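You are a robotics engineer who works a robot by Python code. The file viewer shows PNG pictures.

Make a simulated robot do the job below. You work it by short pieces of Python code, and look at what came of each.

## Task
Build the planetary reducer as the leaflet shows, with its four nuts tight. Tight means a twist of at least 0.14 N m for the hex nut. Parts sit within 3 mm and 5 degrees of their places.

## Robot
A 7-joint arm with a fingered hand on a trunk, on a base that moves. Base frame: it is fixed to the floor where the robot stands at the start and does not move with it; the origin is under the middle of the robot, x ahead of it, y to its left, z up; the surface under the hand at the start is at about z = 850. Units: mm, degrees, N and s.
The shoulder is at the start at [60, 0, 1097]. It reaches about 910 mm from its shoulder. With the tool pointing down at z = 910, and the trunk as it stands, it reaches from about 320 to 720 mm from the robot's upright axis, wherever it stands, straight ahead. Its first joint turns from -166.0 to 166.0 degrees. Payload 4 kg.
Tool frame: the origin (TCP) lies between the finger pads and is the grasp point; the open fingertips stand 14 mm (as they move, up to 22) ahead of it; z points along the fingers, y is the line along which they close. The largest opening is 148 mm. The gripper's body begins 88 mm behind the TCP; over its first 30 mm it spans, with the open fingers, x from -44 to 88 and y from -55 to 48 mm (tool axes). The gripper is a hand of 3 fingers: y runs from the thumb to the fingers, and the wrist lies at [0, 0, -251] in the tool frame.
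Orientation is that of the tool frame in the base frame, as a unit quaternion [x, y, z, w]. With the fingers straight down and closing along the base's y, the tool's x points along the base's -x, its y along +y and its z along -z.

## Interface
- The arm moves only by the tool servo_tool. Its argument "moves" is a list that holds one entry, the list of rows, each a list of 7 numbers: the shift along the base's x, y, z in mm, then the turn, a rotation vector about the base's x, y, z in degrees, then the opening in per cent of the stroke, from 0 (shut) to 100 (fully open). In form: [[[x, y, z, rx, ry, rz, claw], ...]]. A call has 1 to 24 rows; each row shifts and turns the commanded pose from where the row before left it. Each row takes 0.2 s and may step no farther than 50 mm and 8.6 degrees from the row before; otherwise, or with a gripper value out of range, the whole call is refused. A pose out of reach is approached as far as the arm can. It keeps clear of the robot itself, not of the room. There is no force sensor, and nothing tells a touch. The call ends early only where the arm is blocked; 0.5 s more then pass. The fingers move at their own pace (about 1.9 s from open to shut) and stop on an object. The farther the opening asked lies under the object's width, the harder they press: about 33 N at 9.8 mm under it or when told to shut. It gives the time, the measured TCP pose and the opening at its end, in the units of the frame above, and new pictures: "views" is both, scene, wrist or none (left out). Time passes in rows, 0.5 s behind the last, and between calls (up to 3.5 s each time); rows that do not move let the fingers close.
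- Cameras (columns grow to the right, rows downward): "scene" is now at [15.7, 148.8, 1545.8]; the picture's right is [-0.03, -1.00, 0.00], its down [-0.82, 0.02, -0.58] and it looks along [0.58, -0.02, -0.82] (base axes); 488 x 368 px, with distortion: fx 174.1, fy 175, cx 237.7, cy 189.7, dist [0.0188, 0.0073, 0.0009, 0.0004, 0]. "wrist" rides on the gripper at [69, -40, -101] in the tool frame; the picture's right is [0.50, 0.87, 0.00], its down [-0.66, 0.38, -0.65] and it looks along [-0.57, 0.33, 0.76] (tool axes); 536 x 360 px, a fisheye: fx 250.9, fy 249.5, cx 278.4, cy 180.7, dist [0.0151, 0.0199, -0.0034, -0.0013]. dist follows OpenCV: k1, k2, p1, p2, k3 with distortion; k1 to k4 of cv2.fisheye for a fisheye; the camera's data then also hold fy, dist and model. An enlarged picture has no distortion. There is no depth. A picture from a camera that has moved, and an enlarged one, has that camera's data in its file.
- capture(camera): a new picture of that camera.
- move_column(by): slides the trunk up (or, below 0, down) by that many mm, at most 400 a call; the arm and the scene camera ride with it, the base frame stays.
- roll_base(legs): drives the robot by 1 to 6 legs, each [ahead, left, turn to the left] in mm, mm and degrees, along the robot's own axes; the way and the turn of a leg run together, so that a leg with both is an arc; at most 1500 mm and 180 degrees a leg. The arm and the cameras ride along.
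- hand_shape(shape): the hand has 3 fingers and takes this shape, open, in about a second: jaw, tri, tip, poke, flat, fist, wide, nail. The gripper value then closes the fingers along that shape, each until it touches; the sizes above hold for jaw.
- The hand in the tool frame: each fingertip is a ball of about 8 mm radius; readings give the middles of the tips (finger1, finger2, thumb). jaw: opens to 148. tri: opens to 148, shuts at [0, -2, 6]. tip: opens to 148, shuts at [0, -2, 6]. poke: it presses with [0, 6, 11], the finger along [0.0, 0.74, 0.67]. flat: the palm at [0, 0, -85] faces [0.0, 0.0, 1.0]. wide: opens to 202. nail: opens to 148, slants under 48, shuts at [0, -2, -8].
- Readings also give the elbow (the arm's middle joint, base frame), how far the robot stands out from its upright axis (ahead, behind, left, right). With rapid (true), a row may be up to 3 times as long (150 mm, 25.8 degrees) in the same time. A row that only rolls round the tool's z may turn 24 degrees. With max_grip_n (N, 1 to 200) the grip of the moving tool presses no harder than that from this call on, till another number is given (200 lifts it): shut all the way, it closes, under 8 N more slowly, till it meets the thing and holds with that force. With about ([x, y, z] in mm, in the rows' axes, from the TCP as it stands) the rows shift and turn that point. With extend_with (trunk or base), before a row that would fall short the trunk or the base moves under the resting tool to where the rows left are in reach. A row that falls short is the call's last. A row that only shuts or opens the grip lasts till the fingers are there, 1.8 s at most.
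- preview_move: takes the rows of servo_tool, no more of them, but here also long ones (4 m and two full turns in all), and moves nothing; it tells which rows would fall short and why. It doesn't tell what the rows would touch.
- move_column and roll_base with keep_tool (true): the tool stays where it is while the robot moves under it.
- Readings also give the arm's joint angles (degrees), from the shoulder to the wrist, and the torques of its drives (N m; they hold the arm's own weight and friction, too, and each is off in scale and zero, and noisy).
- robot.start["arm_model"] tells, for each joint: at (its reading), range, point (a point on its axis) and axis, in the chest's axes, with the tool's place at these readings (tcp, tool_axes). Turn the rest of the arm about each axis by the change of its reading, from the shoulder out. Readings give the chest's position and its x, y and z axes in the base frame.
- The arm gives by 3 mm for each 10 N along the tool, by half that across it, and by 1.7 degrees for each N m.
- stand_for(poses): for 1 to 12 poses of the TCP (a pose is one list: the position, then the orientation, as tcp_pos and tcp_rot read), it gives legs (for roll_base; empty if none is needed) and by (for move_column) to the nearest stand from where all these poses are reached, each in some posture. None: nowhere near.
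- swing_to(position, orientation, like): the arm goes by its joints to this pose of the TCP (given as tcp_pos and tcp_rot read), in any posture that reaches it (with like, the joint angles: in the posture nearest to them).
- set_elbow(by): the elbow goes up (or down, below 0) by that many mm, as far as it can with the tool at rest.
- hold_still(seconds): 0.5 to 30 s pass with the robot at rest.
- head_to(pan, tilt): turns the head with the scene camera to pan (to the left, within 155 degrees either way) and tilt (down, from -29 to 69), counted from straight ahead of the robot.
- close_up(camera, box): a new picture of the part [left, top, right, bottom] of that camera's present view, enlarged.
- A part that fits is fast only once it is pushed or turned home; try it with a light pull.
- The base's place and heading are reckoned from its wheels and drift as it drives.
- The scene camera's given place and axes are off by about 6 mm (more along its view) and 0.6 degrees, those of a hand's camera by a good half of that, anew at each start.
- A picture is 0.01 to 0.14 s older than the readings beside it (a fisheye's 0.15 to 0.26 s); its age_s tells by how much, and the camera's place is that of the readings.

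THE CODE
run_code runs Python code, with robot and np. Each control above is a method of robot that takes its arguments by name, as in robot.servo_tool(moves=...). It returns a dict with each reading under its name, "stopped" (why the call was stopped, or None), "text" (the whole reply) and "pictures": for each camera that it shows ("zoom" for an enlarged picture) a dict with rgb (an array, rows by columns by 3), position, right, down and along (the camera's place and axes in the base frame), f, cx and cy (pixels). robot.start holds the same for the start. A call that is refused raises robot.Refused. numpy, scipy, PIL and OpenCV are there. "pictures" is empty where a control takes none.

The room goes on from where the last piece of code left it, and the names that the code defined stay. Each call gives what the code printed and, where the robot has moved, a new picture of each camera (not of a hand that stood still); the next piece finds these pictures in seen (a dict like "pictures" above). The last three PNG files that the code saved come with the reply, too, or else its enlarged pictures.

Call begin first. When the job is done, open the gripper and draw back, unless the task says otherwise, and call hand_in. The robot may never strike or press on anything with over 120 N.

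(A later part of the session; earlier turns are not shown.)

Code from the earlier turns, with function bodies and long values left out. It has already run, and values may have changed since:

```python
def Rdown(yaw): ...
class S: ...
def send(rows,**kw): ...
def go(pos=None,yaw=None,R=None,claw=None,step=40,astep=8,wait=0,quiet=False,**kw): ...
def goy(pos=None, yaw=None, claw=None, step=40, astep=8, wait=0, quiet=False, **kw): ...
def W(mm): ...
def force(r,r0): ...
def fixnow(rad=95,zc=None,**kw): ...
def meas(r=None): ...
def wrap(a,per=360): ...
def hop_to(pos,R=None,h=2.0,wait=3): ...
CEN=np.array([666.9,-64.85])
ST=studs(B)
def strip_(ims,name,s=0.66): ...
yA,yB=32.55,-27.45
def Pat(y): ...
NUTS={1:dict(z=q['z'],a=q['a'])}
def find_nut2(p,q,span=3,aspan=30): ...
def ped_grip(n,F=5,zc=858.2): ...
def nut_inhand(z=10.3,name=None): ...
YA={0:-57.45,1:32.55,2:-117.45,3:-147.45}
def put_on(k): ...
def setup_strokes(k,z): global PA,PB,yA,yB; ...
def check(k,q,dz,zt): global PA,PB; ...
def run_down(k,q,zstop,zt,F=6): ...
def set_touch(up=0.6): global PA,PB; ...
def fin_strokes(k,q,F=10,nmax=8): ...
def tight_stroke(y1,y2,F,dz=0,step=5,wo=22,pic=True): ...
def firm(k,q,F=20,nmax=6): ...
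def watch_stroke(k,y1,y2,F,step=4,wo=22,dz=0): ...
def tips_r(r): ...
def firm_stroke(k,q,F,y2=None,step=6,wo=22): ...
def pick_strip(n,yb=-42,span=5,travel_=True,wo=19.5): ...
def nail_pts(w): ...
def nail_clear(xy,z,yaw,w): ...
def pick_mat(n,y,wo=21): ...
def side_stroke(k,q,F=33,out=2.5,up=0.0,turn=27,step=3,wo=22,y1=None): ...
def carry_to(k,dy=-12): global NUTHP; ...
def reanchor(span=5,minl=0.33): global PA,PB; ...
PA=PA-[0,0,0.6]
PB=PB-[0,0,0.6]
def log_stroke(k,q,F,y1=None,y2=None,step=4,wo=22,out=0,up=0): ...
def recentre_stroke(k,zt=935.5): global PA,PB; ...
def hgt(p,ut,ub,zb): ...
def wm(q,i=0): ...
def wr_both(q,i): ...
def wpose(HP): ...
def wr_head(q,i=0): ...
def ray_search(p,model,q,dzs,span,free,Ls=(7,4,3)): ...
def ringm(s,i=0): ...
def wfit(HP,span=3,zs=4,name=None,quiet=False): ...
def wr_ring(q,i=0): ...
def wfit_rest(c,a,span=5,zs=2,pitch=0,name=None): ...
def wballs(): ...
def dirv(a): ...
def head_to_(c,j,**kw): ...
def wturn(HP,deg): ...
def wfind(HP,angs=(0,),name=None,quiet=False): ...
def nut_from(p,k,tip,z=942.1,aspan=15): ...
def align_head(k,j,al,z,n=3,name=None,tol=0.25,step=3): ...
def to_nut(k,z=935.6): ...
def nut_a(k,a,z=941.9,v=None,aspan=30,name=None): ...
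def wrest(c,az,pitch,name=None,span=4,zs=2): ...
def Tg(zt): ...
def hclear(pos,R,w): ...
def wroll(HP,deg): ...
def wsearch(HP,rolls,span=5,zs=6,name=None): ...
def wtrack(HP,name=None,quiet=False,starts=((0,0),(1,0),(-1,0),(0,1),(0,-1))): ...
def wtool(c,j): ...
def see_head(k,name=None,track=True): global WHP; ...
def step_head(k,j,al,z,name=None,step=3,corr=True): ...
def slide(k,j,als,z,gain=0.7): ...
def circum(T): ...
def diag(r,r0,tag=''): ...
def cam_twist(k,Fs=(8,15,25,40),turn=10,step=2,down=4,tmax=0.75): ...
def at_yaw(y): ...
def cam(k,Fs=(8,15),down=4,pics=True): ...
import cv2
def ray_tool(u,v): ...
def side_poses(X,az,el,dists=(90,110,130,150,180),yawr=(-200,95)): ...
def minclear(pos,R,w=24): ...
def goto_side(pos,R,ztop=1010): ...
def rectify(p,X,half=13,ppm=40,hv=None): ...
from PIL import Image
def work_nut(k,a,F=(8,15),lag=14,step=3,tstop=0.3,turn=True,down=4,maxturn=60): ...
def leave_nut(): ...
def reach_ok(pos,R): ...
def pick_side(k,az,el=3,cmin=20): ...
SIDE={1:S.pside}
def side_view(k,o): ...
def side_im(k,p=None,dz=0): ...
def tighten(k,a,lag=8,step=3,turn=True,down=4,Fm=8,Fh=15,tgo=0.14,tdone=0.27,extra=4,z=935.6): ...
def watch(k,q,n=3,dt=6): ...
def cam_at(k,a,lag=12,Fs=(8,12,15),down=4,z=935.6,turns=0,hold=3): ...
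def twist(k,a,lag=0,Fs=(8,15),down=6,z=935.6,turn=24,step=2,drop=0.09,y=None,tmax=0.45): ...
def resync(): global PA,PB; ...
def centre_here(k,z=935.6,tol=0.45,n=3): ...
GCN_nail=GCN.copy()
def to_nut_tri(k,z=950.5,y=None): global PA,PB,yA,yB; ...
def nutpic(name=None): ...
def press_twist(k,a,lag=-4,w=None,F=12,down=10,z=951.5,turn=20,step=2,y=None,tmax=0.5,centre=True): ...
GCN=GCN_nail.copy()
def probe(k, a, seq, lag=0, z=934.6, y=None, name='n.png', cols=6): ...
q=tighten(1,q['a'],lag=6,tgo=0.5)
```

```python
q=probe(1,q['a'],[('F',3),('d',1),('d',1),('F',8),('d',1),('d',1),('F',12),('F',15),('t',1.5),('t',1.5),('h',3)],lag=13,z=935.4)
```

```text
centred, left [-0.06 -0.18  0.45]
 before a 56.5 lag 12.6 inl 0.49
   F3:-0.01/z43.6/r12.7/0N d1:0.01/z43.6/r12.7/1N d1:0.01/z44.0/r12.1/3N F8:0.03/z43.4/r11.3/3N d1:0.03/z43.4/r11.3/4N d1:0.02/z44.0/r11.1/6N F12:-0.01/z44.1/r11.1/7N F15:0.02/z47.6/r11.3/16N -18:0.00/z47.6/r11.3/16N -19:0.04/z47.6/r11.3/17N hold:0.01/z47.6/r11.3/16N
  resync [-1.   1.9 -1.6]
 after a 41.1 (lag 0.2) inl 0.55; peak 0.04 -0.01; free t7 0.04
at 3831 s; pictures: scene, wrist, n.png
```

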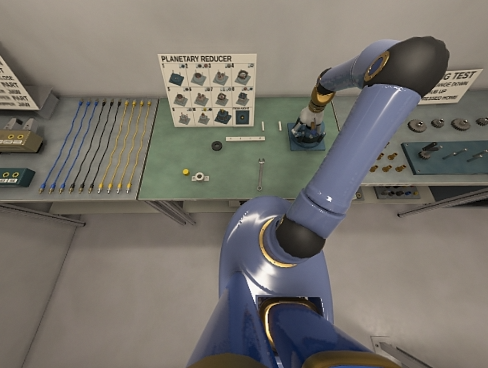

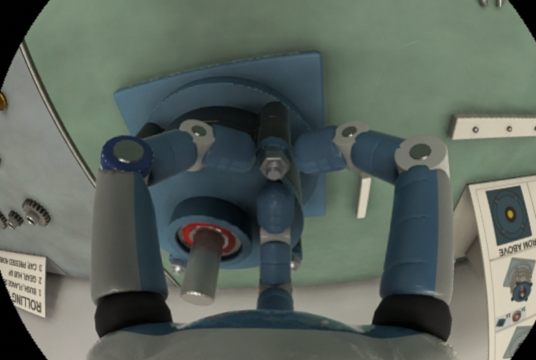

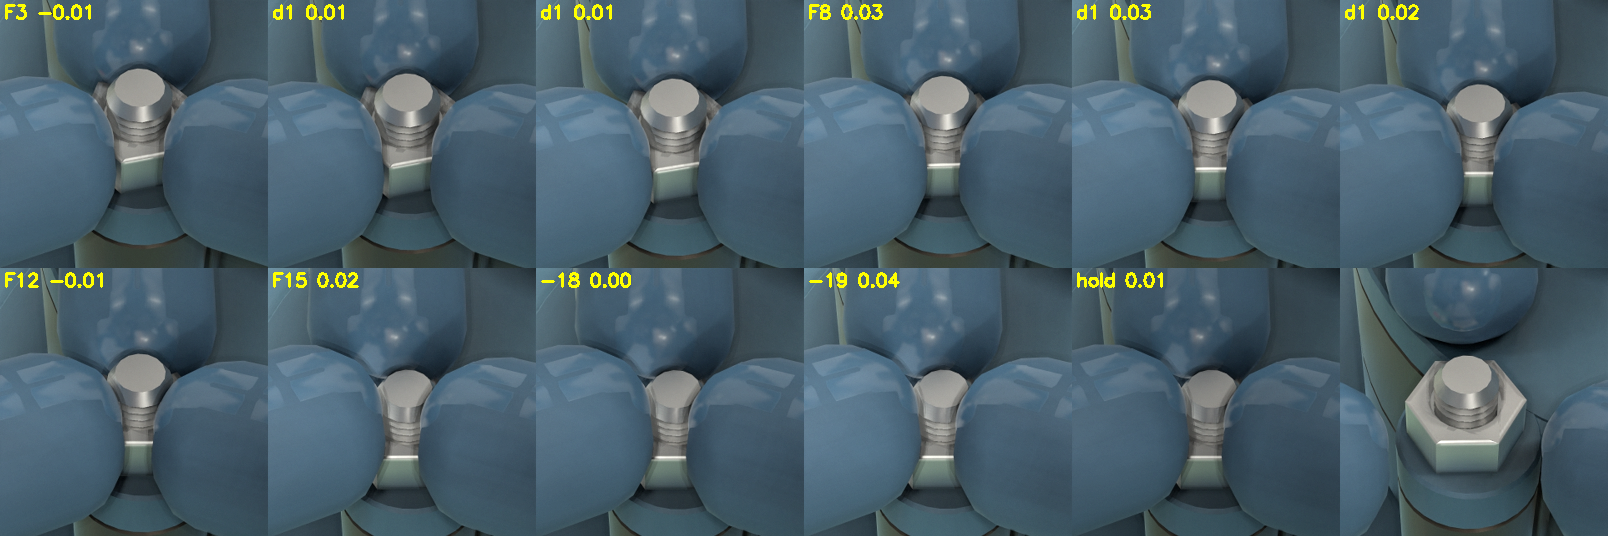

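```python
q=probe(1,q['a'],[('F',3),('d',1.5),('F',7)]+[('t',4.2)]*14,lag=4,z=935.4)
```

```text
centred, left [-0.2   0.54 -0.24]
 before a 45.6 lag 8.5 inl 0.54
   F3:0.04/z43.4/r11.1/2N d1.5:0.04/z43.5/r11.8/6N F7:0.02/z44.4/r11.2/6N -27:0.07/z44.9/r10.9/8N
 after a 44.8 (lag 11.9) inl 0.49; peak 0.07 0.00; free t7 0.04
at 3847 s; pictures: scene, wrist, n.png
```

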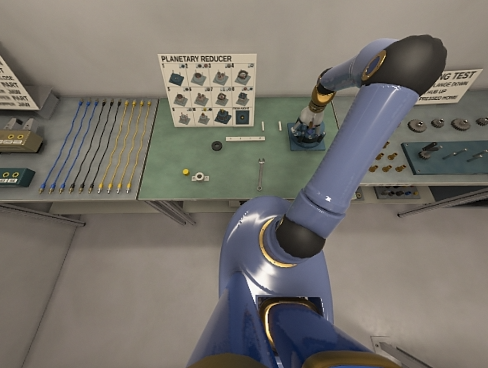

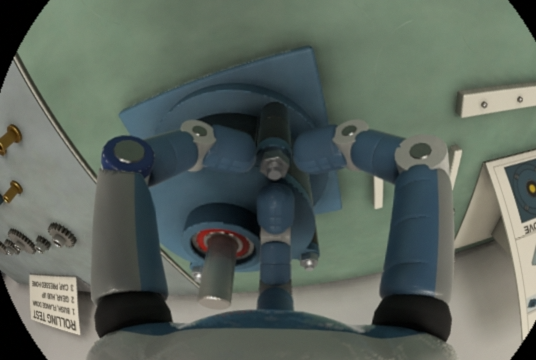

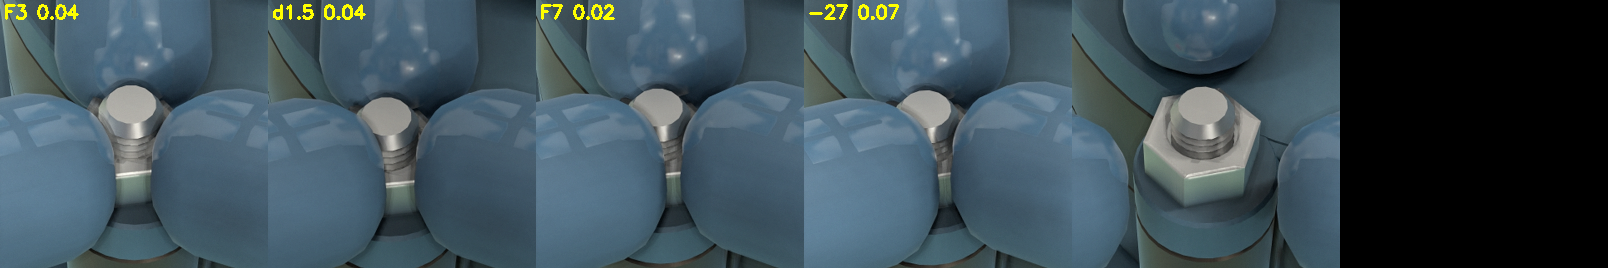

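```python
q=probe(1,q['a'],[('F',3),('d',2),('F',8),('d',2),('F',12),('F',15)]+[('t',2)]*9,lag=0,z=935.4)
```

```text
resync [0.  0.3 2. ]
  centred, left [-0.64  0.48 -0.34]
 before a 48.1 lag 3.3 inl 0.59
   F3:0.01/z43.1/r11.1/2N d2:0.06/z43.3/r11.2/7N F8:0.06/z43.7/r11.1/8N d2:0.03/z43.8/r11.1/11N F12:0.05/z44.1/r11.1/12N F15:0.01/z45.7/r11.8/18N -17:0.02/z45.8/r11.8/16N -19:0.02/z45.8/r11.8/17N -21:0.05/z45.7/r11.8/17N -23:0.03/z45.7/r11.8/18N -25:0.06/z45.7/r11.8/18N -27:0.01/z45.7/r11.8/17N -29:0.06/z45.8/r11.8/18N
  resync [ 0.8 -2.1 -1.2]
 after a 30.6 (lag -0.3) inl 0.59; peak 0.06 0.00; free t7 0.05
at 3870 s; pictures: scene, wrist, n.png
```

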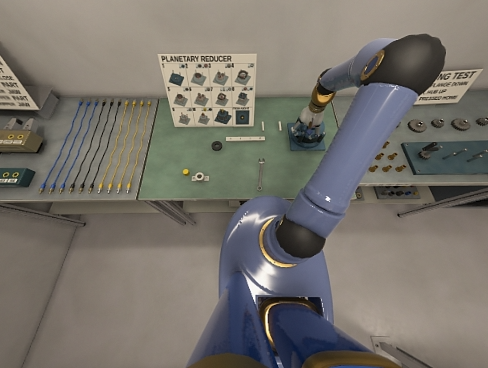

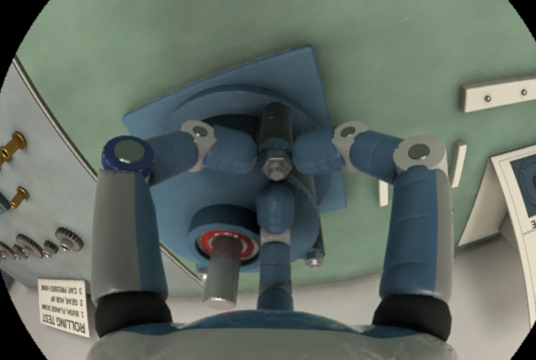

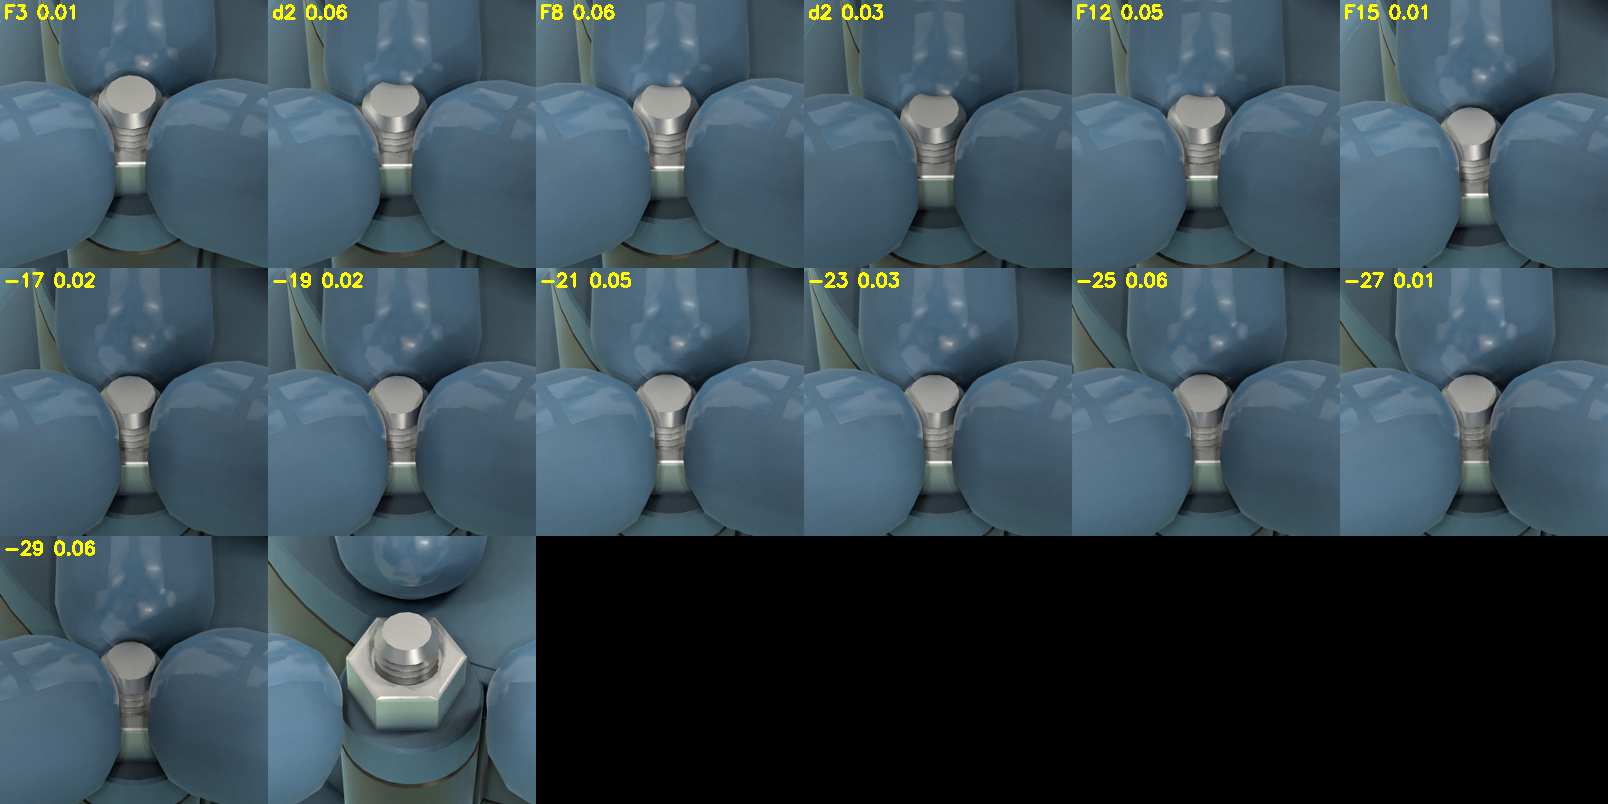

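```python
RIDE=[('F',3),('d',2),('F',8),('d',2),('F',15)]
q=probe(1,q['a'],RIDE+[('t',4.4)]*14,lag=-2,z=935.6,cols=7)
```

```text
Traceback (most recent call last):
  File "code304", line 2, in <module>
    q=probe(1,q['a'],RIDE+[('t',4.4)]*14,lag=-2,z=935.6,cols=7)
  File "code299", line 6, in probe
    at_yaw(y); v=centre_here(k,935.6,tol=0.4,n=4); q=nut_a(k,a,v=v); a=q['a']; print(' before a %.1f lag %.1f inl %.2f'%(a%60,wrap(a-y,60),q['inl']))
                 ~~~~~~~~~~~^^^^^^^^^^^^^^^^^^^^^
  File "code291", line 7, in centre_here
    resync(); return _ch(k,z,tol,n)
                     ~~~^^^^^^^^^^^
  File "code282", line 5, in centre_here
    assert v['q_'][0]>0.3 and np.linalg.norm(e)<4.5,(e,v['q_'])
           ^^^^^^^^^^^^^^^^^^^^^^^^^^^^^^^^^^^^^^^^
AssertionError: (array([-4.65,  0.19,  1.65]), (0.35714285714285715, 0.5544026774384834))
at 3873 s; pictures: scene, wrist, 4853_zoom.png, 4855_zoom.png
```

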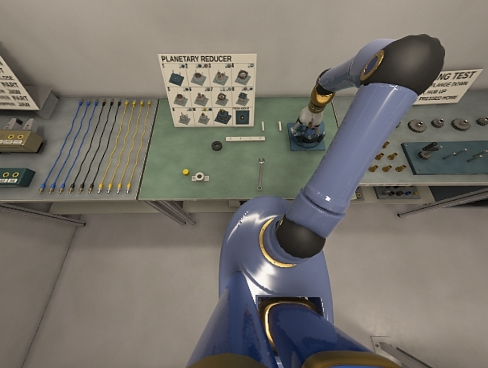

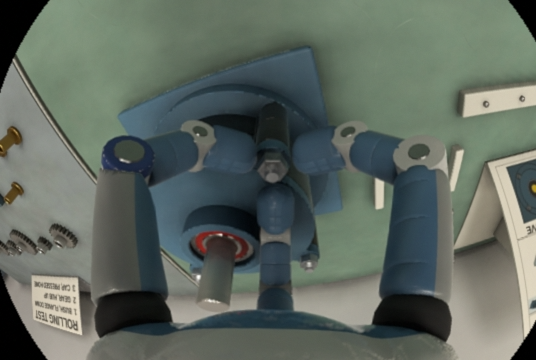

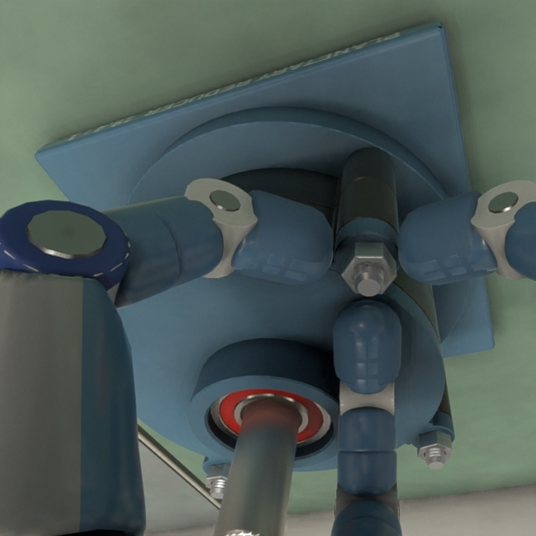

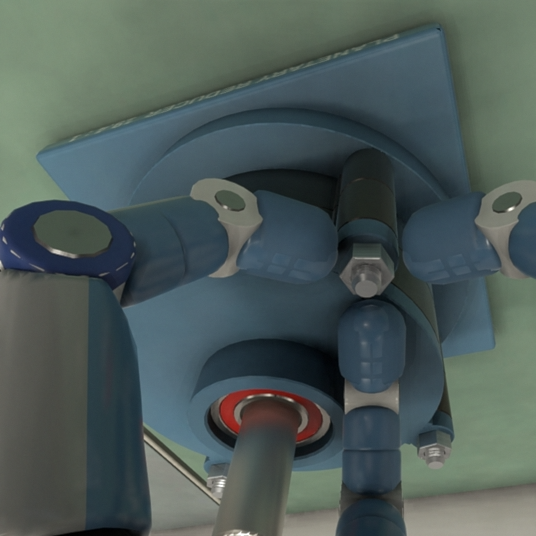

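```python
def centre_here(k,z=935.6,tol=0.45,n=3):
    global PA,PB
    for i in range(n+1):
        d=meas()[0]-S.pos
        if np.linalg.norm(d)>1.6: S.pos=S.pos+d; PA=PA+d; PB=PB+d
        v=fixnow(quiet=True,zc=905,span=3.5); t,Rt=v['tool']
        if v['q_'][0]<0.38 or np.linalg.norm(t-meas()[0])>2.8: t,Rt=meas(); print('  (reading used)')
        e=np.array([*(ST[k]-(t+Rt@GCN)[:2]),z-t[2]]); assert np.linalg.norm(e)<8,e
        if (np.linalg.norm(e[:2])<tol and abs(e[2])<0.5) or i>=n-1 and np.linalg.norm(e)<1.5 or i==n: break
        g=0.85 if np.linalg.norm(e)<2 else 1; PA=PA+g*e; PB=PB+g*e; hop_to(S.pos+g*e)
    print('  centred, left',np.round(e,2)); return v
print(meas()[0]-S.pos,S.yaw)
q=probe(1,30.6,RIDE+[('t',4.4)]*14,y=yA,z=935.6,cols=7)
```

```text
[-1.96  2.03 -1.27] -27.418703924254267
  centred, left [ 0.28  0.02 -0.48]
 before a 33.0 lag 0.4 inl 0.54
   F3:0.00/z44.4/r11.6/0N d2:-0.02/z45.3/r11.9/7N F8:0.10/z44.9/r10.9/7N d2:-0.01/z43.7/r11.6/6N F15:0.03/z47.5/r11.7/17N 28:0.05/z47.5/r11.7/17N 24:0.06/z47.5/r11.7/16N 19:0.06/z47.5/r11.7/16N 15:0.05/z47.3/r11.2/16N 11:0.05/z47.4/r11.3/16N 6:0.04/z47.2/r11.6/16N 2:-0.04/z47.1/r11.8/16N -3:-0.02/z47.1/r11.8/17N -7:-0.04/z47.0/r11.7/17N -11:0.04/z47.1/r11.7/13N -16:0.06/z47.1/r11.7/14N -20:0.07/z47.2/r12.2/15N -25:0.08/z48.6/r11.0/17N -29:0.08/z50.0/r9.6/19N
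 after a 44.1 (lag 13.1) inl 0.55; peak 0.10 -0.04; free t7 0.02
at 3897 s; pictures: scene, wrist, n.png
```

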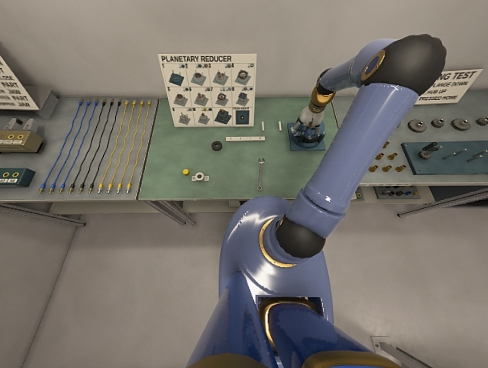

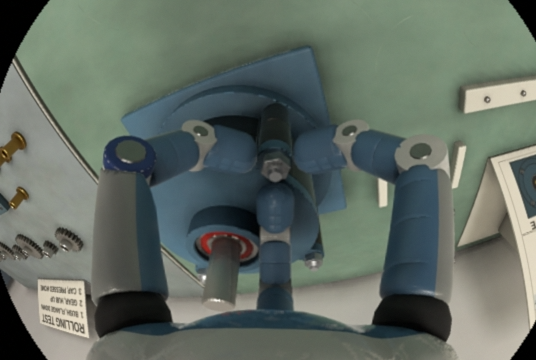

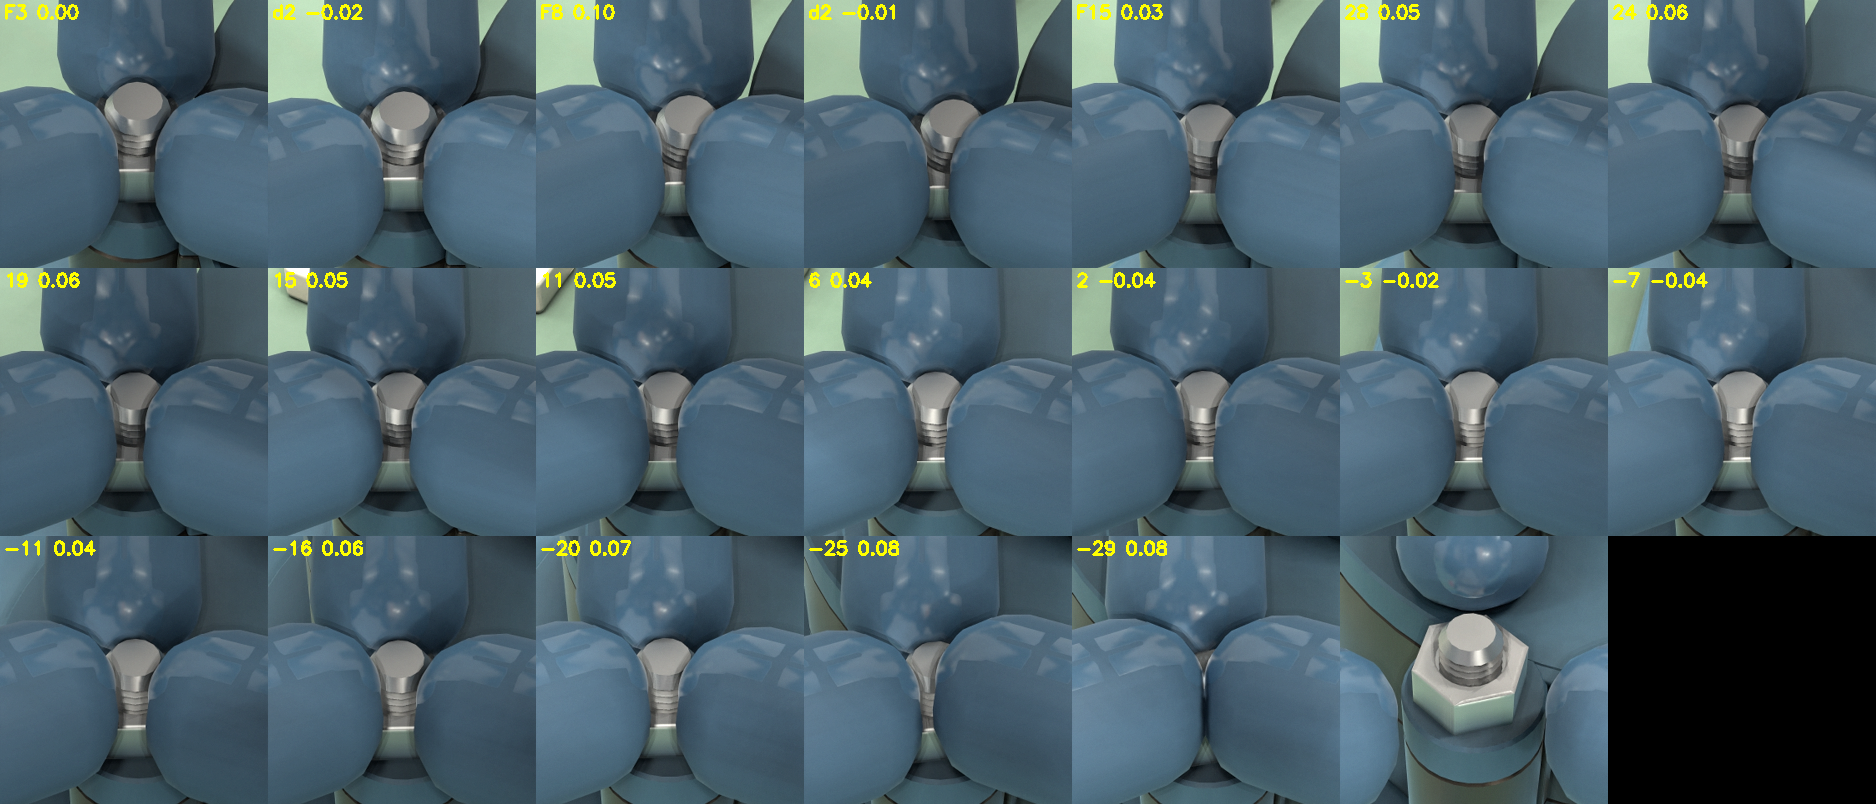

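```python
resync(); leave_nut()
SP=side_poses(np.r_[ST[1],938.],232,4); o=SP[9]; print(o[0],o[2],np.round(o[4]))
pold=SIDE[1]; side_view(1,o)
def side_big(p,k): 
    im,d,r,u=rectify(p,np.r_[ST[k],939.5],11,40,12); return np.clip(im*1.25,0,255).astype(np.uint8)
Image.fromarray(np.hstack([side_big(pold,1),side_big(SIDE[1],1)])).save('s.png')
```

```text
130 27.6 [509. -21. 892.]
t=3906 cmd [509.   -21.41 891.66] yaw 75.6 | err [-0.7   0.56 -0.46] [ 0.47  0.46 -0.22] | w 21.2 | stop None
at 3910 s; pictures: scene, wrist, s.png
```

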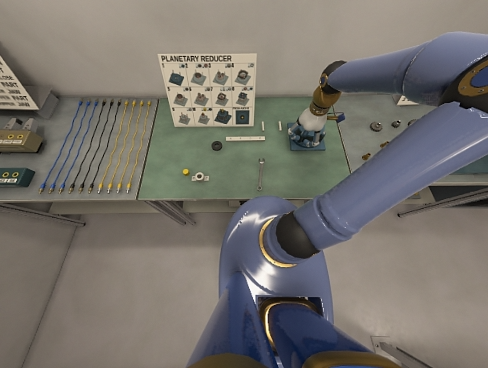

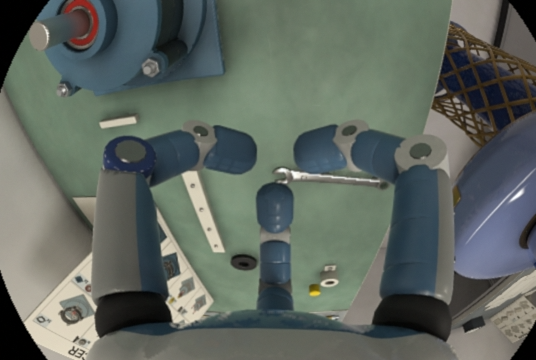

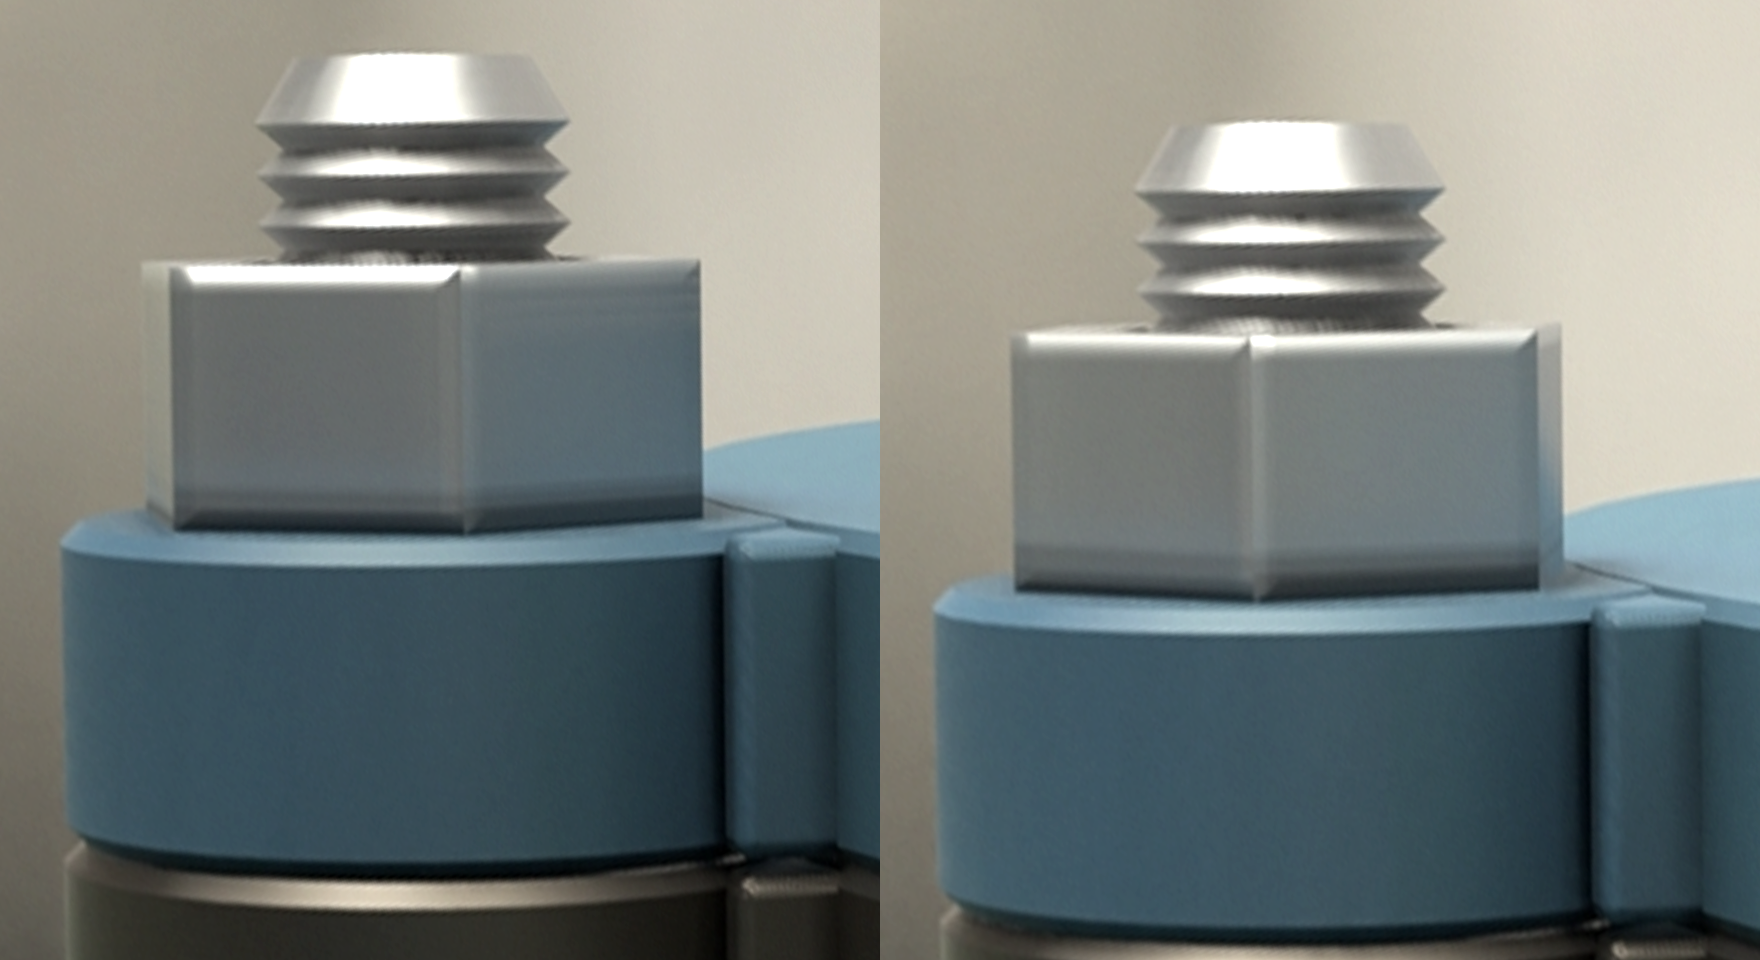

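```python
def probe(k,a,seq,lag=0,z=935.6,y=None,name='n.png',cols=7,pics=True,ncen=3):
    if y is None:
        y=yA-((yA-(a-lag))%60)
        if lag-8<wrap(a-yA,60)<lag+10: y=yA
    at_yaw(y); v=centre_here(k,935.9,tol=0.5,n=ncen); q=nut_a(k,a,v=v); a=q['a']; print(' before a %.1f lag %.1f inl %.2f'%(a%60,wrap(a-y,60),q['inl']))
    z0=meas()[0][2]; zc=v['tool'][0][2] if abs(v['tool'][0][2]-z0)<2 else z0; r0=send([[0,0,z-zc,0,0,0,W(22)]]+[[0]*6+[W(22)]]*2); sh=np.array([0,0,z-zc]); T=[]; ims=[]; pk=[0,0]; y0=S.yaw
    u=np.r_[(ST[k]-CEN[:2])/np.linalg.norm(ST[k]-CEN[:2]),0]
    for op,x in seq:
        if op=='F': r=send([[0]*7]*4,max_grip_n=x); tag='F%g'%x
        elif op=='d': r=send([[0,0,-x,0,0,0,0]]+[[0]*7]*2); sh[2]-=x; tag='d%g'%x
        elif op=='o': r=send([[*(x*u),0,0,0,0]]+[[0]*7]*2); sh+=x*u; tag='o%g'%x
        elif op=='h': r=send([[0]*7]*x); tag='hold'
        else:
            if x>0: x=min(x,S.yaw-(yB-2.5))
            else: x=max(x,S.yaw-(yA+2.5))
            if abs(x)<0.5: continue
            d=Pat(S.yaw-x)-Pat(S.yaw); r=send([[*d,0,0,-x,0],[0]*7]); S.yaw-=x; tag='%.0f'%S.yaw
        t,Rt=meas(r); tp=np.array(r['fingertips']); bz=(t+tp@Rt.T)[:,2].mean()-z0+zc; tq=r['joint torques'][6]-0.04; pk=[max(pk[0],tq),min(pk[1],tq)]
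        T.append('%s:%.2f/z%.1f/r%.1f/%.0fN'%(tag,tq,bz-900,circum(tp)[1],force(r,r0)[2]))
        if pics and op in 'toh':
            im=nutpic()[::2,::2].copy(); cv2.putText(im,'%s %.2f'%(tag,tq),(4,18),0,0.6,(255,255,0),2); ims.append(im)
        if r['stopped'] or (op=='t' and bz>949): break
    print('  ',' '.join(T))
    r=send([[0,0,0,0,0,0,W(22)],[-sh[0],-sh[1],-sh[2]/2,0,0,0,W(22)],[0,0,-sh[2]/2+1.5,0,0,0,W(22)]]+[[0]*6+[W(22)]]*3); resync()
    q=nut_a(k,a); lag1=wrap(q['a']-S.yaw-10,60)+10; adv=y0-S.yaw+wrap(a-y0,60)-lag1; TURN[k]=TURN.get(k,0)+adv
    print(' after a %.1f (lag %.1f) inl %.2f; advanced %.0f; peak %.2f %.2f; free t7 %.2f'%(q['a']%60,lag1,q['inl'],adv,pk[0],pk[1],r['joint torques'][6])); NUTS[k]['a']=q['a']%60; q['peak']=pk[0]; q['adv']=adv; q['lag']=lag1
    ims.append(S.raw[::2,::2]); ims+= [ims[0]*0]*((-len(ims))%cols)
    Image.fromarray(np.vstack([np.hstack(ims[i:i+cols]) for i in range(0,len(ims),cols)])).save(name); return q
TURN={}
k=1; q=to_nut(1); q=nut_a(1,q['a'])
q=probe(1,q['a'],[('F',3),('d',1.5),('F',7),('o',1.2)]+[('t',3)]*7,lag=2)
```

```text
yaw 32.5 cmd [607.45 -33.26 955.56] left [ 0.32  0.83 -0.24] inl 0.57
  yaw 32.5 cmd [607.41 -32.65 936.04] left [-0.53 -0.26 -0.2 ] inl 0.55
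  yaw -27.5 cmd [606.88 -32.91 935.84] left [ 0.12  0.05 -0.08] inl 0.49
  yaw 32.5 cmd [607.24 -32.73 935.75] left [ 0.22 -0.52 -0.13] inl 0.57
  nut top 942.47 (941.94) a 48.7 inl 0.58 tip off 0.02 -0.04
  (reading used)
  (reading used)
  (reading used)
  centred, left [ 0.13 -0.15  0.  ]
 before a 49.3 lag 2.6 inl 0.62
   F3:0.10/z43.1/r11.6/3N d1.5:0.03/z42.8/r11.6/4N F7:-0.01/z44.2/r11.6/11N o1.2:0.07/z45.1/r11.6/8N -16:0.04/z44.9/r11.6/11N -19:0.07/z45.1/r11.4/9N -22:0.10/z45.1/r11.4/10N -25:0.09/z45.3/r11.3/10N -28:0.00/z46.3/r11.1/10N -30:0.02/z46.2/r11.1/11N
 after a 43.5 (lag 13.5) inl 0.52; advanced 6; peak 0.10 -0.01; free t7 0.05
at 3956 s; pictures: scene, wrist, n.png
```

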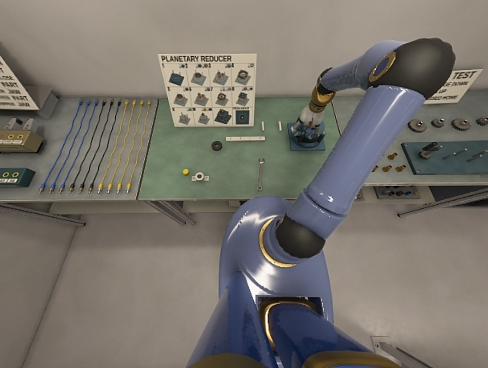

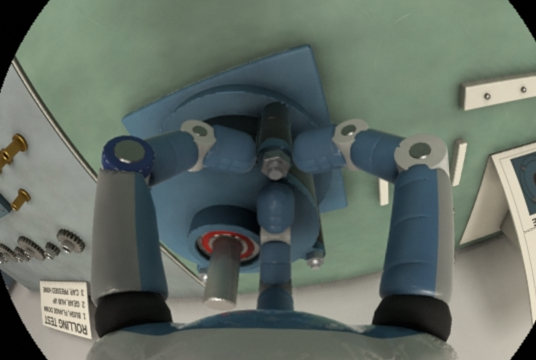

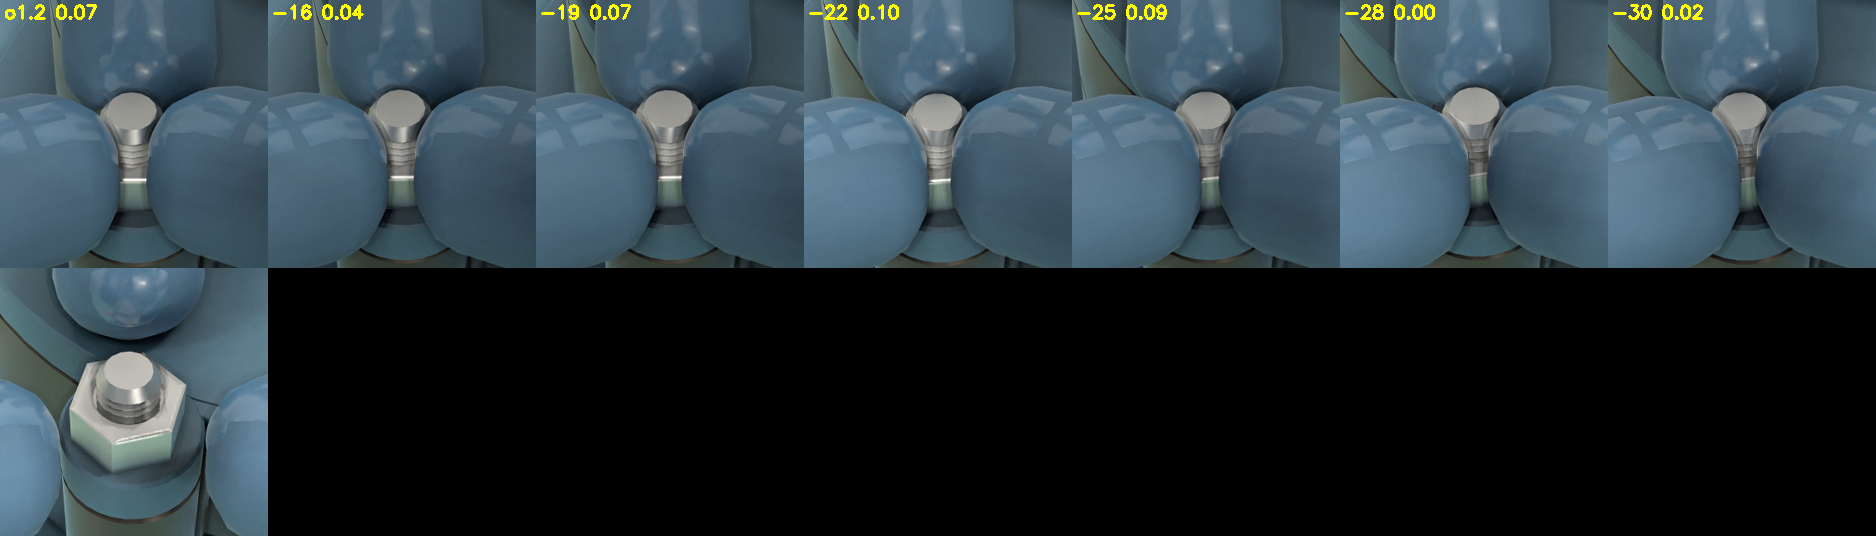

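```python
CAM=[('F',3),('d',1),('d',1),('F',8),('d',1),('d',1),('F',12),('F',15),('h',4)]
q=probe(1,q['a'],CAM,y=yA,z=935.5)
go(S.pos+[0,0,8],step=4,quiet=True,wait=2); q=watch(1,q,n=4,dt=20)
```

```text
centred, left [-0.33  0.18  0.34]
 before a 44.6 lag 12.0 inl 0.44
   F3:0.00/z45.4/r11.8/8N d1:0.01/z44.9/r11.9/5N d1:0.19/z44.4/r9.8/1N F8:0.20/z42.3/r9.5/-1N d1:0.19/z42.5/r9.8/2N d1:0.17/z42.4/r9.5/4N F12:0.20/z43.3/r9.4/3N F15:0.26/z43.3/r9.2/4N hold:0.24/z43.3/r9.2/4N
 after a 43.3 (lag 10.8) inl 0.46; advanced 1; peak 0.26 0.00; free t7 0.03
  watch 3995 s: 43.5, 4015 s: 43.5, 4035 s: 43.5, 4055 s: 43.5
at 4055 s; pictures: scene, wrist, n.png
```

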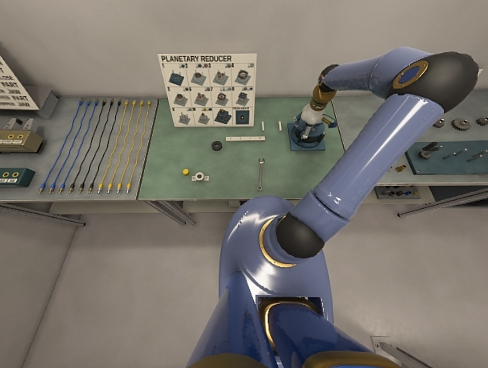

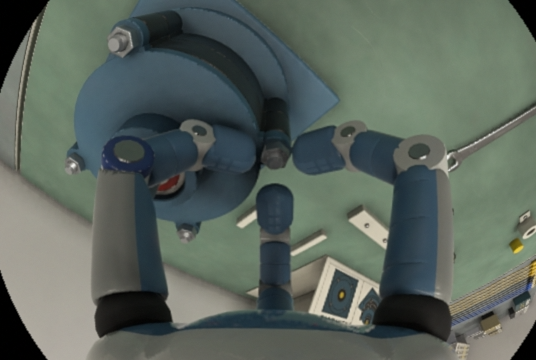

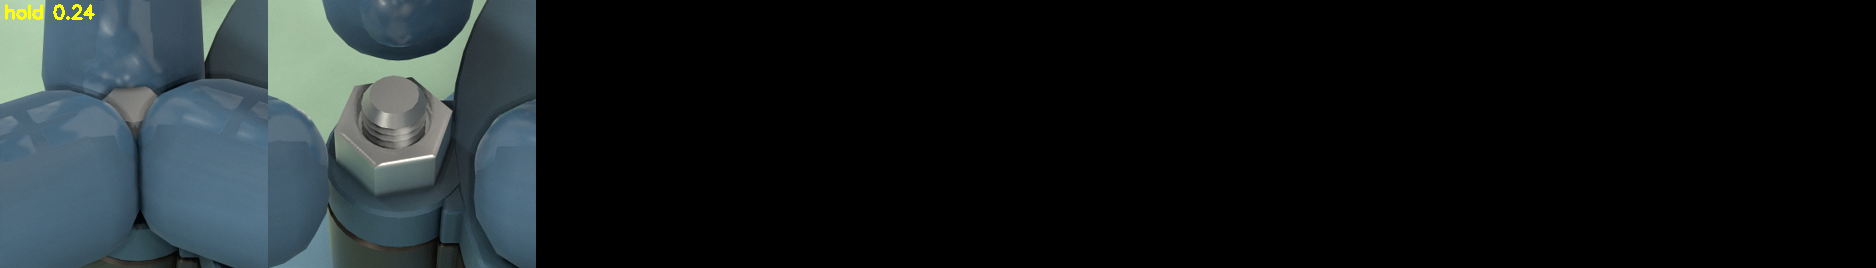

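```python
go(S.pos-[0,0,8],step=4,quiet=True)
q=probe(1,q['a'],[('F',3),('h',2),('d',1),('d',1),('F',6),('h',2)],lag=-13,z=935.6)
```

```text
centred, left [-0.1   0.18  0.14]
 before a 44.0 lag -12.5 inl 0.45
   F3:-0.08/z44.1/r11.3/2N hold:-0.05/z44.1/r11.3/2N d1:-0.04/z43.3/r11.3/4N d1:-0.03/z43.3/r11.3/3N F6:-0.04/z43.3/r11.3/3N hold:-0.03/z43.3/r11.3/3N
  resync [ 1.2 -1.2 -0.6]
 after a 56.4 (lag -0.1) inl 0.47; advanced -12; peak 0.00 -0.08; free t7 0.03
at 4066 s; pictures: scene, wrist, n.png
```

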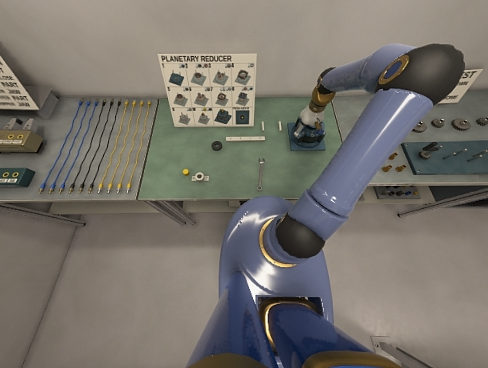

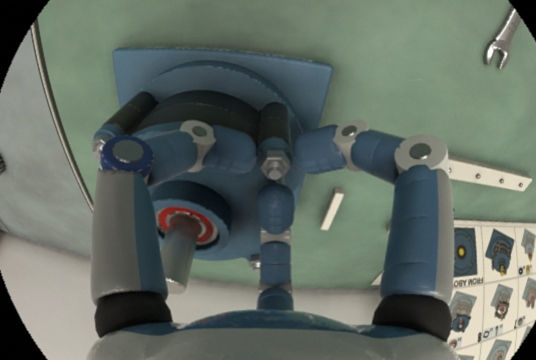

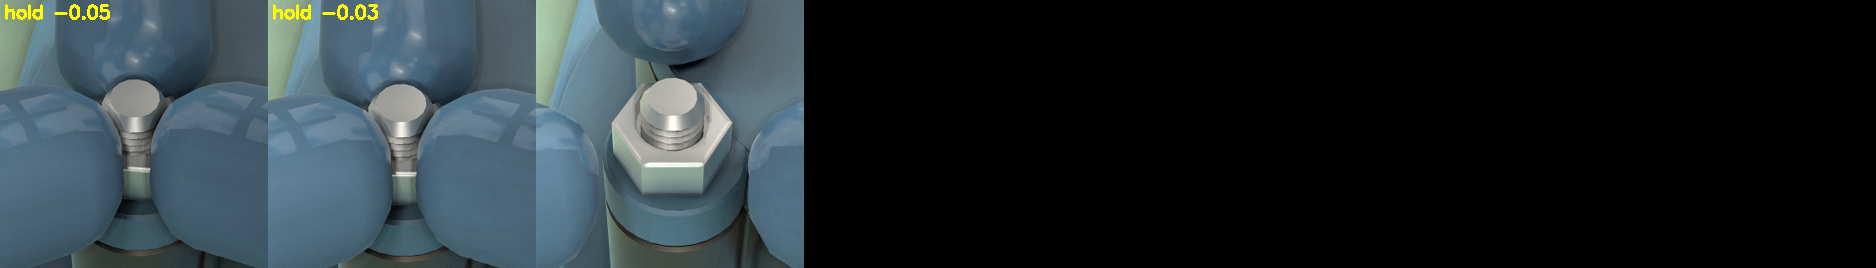

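```python
q=probe(1,q['a'],[('F',3),('d',2),('F',8),('d',2),('F',12),('F',15)]+[('t',2)]*9,lag=12,z=935.4)
```

```text
centred, left [-0.22  0.23 -0.19]
 before a 56.2 lag 11.8 inl 0.46
   F3:-0.01/z43.0/r11.8/4N d2:0.02/z42.2/r11.8/7N F8:0.05/z42.3/r11.8/7N d2:0.05/z41.6/r9.3/4N F12:0.05/z43.4/r9.0/4N F15:0.15/z43.4/r9.0/4N -18:0.17/z43.4/r9.0/4N -20:0.16/z43.4/r9.2/5N -22:0.13/z43.3/r9.5/5N -24:0.14/z43.4/r9.5/5N -26:0.20/z43.4/r9.7/6N -28:0.32/z42.7/r9.4/4N -30:0.37/z42.9/r9.3/4N
 after a 44.0 (lag 13.6) inl 0.53; advanced 12; peak 0.37 -0.01; free t7 0.04
at 4080 s; pictures: scene, wrist, n.png
```

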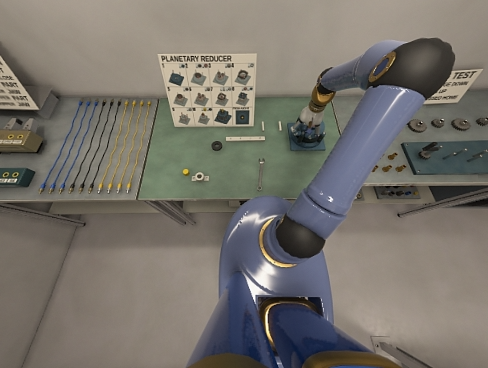

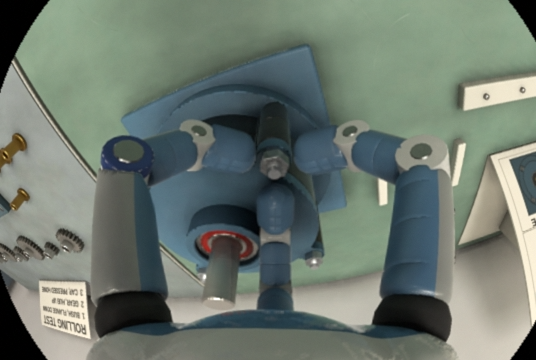

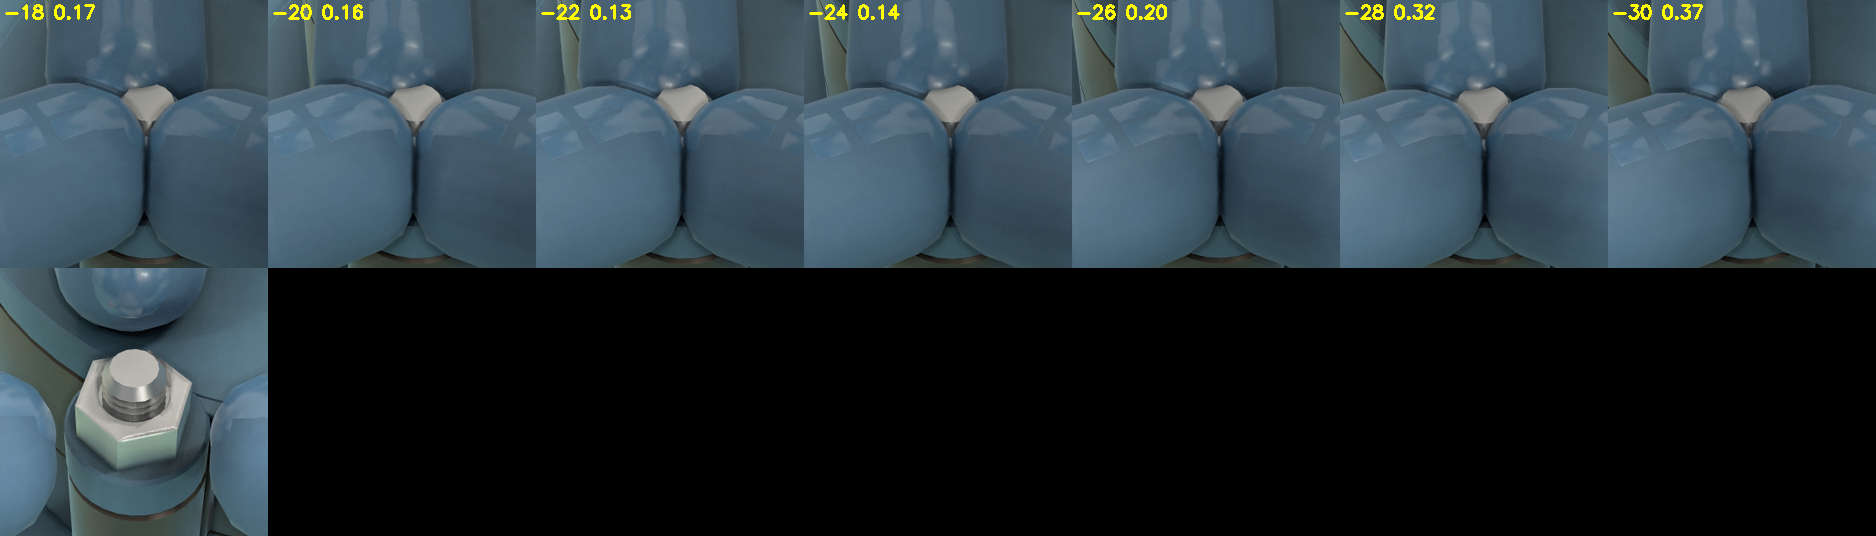

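```python
def seat(k,a,lag=3,y=None,tdone=0.27,step=3,Fh=15,z=935.4,ncen=3):
    if y is None:
        y=yA-((yA-(a-lag))%60)
        if lag-9<wrap(a-yA,60)<14.5: y=yA
    at_yaw(y); v=centre_here(k,936.6,tol=0.5,n=ncen); q=nut_a(k,a,v=v); a=q['a']; print(' nut',k,'before a %.1f lag %.1f inl %.2f'%(a%60,wrap(a-y,60),q['inl'])); im0=S.raw
    z0=meas()[0][2]; zc=v['tool'][0][2] if abs(v['tool'][0][2]-z0)<2 else z0; r0=send([[0,0,z-zc,0,0,0,W(22)]]+[[0]*6+[W(22)]]*2); dn=[zc-z]; T=[]; pk=[0]; y0=S.yaw
    def note(r,tag):
        t,Rt=meas(r); tp=np.array(r['fingertips']); bz=(t+tp@Rt.T)[:,2].mean()-z0+zc; tq=r['joint torques'][6]-0.04; pk[0]=max(pk[0],tq); rho=circum(tp)[1]
        T.append('%s:%.2f/z%.1f/r%.1f'%(tag,tq,bz-900,rho)); assert not r['stopped']; return tq,bz,rho
    def down(x): dn[0]+=x; return note(send([[0,0,-x,0,0,0,0]]+[[0]*7]*2),'d')
    send([[0]*7]*4,max_grip_n=3); down(2); send([[0]*7]*3,max_grip_n=8); tq,bz,rho=down(2)
    for i in range(2):
        if rho>10.3: tq,bz,rho=down(1)
    hi=False; prev=0.1; low=0
    while True:
        if not hi and tq>0.12 and prev>0.07:
            note(send([[0]*7]*3,max_grip_n=12),'F12'); tq,bz,rho=note(send([[0]*7]*3,max_grip_n=Fh),'F%d'%Fh); hi=True
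        if hi and tq>tdone: break
        if bz>947 or (pk[0]>0.2 and tq<pk[0]-0.1): break
        st=min(2 if hi else step,S.yaw-(yB-2.5))
        if st<0.5: break
        d=Pat(S.yaw-st)-Pat(S.yaw); r=send([[*d,0,0,-st,0],[0]*7]); S.yaw-=st; prev=tq; tq,bz,rho=note(r,'%.0f'%S.yaw)
    th=note(send([[0]*7]*3),'hold')[0] if hi else 0
    print('  ',' '.join(T)); im1=nutpic()
    r=send([[0,0,dn[0]/3,0,0,0,W(22)]]*2+[[0,0,dn[0]/3+2.5,0,0,0,W(22)]]+[[0]*6+[W(22)]]*3); resync()
    q=nut_a(k,a); lag1=wrap(q['a']-S.yaw-10,60)+10; adv=y0-S.yaw+wrap(a-y0,60)-lag1
    print(' after a %.1f (lag %.1f) inl %.2f; advanced %.0f; peak %.2f hold %.2f; free t7 %.2f'%(q['a']%60,lag1,q['inl'],adv,pk[0],th,r['joint torques'][6])); NUTS[k]['a']=q['a']%60; q.update(peak=pk[0],adv=adv,lag=lag1,hold=th)
    strip_([im0,im1,S.raw],'n.png',0.6); return q
def at_yaw(y):
    up=max(S.pos[2],Pat(S.yaw)[2]+2.5)
    goy(np.r_[Pat(S.yaw)[:2],up],claw=W(22),quiet=True); goy(np.r_[Pat(y)[:2],up],yaw=y,quiet=True); goy(Pat(y),wait=3,quiet=True)
def to_nut(k,z=936.8):
    global PA,PB,yA,yB
    yA=YA[k]; yB=yA-60; y=yA; g=Rdown(y)@GCN
    goy(np.r_[S.pos[:2],max(S.pos[2],1008)],quiet=True)
    goy(np.r_[ST[k]-g[:2],1008],yaw=y,claw=W(22),quiet=True,wait=2); resync()
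    goy(np.r_[ST[k]-g[:2],953],step=15,wait=3,quiet=True); PA=S.pos.copy(); PB=S.pos.copy(); centre_here(k,953,n=2)
    goy(S.pos+[0,0,z+1-953],step=5,wait=2,quiet=True); PA=S.pos-[0,0,1]; PB=PA.copy()
    return nut_a(k,NUTS[k]['a'])
leave_nut(); k=3; q=to_nut(3); print(q['a']%60,q['inl']); q=seat(3,q['a'])
```

```text
resync [-2.5  0.3  0.8]
  centred, left [-1.06  0.34 -0.53]
48.53866615579008 0.6375
  (reading used)
  (reading used)
  centred, left [ 0.7  -0.55 -1.  ]
 nut 3 before a 48.9 lag 3.3 inl 0.63
   d:0.01/z43.3/r11.8 d:-0.04/z43.5/r11.4 d:0.02/z42.5/r9.7 -197:-0.02/z42.5/r9.4 -200:-0.06/z42.4/r9.6 -203:-0.03/z43.1/r9.4 -206:0.02/z43.4/r9.9 -209:0.05/z42.9/r9.9
  resync [-1.  -1.4 -0.1]
 after a 32.3 (lag 1.8) inl 0.55; advanced 17; peak 0.05 hold 0.00; free t7 0.03
at 4105 s; pictures: scene, wrist, n.png
```

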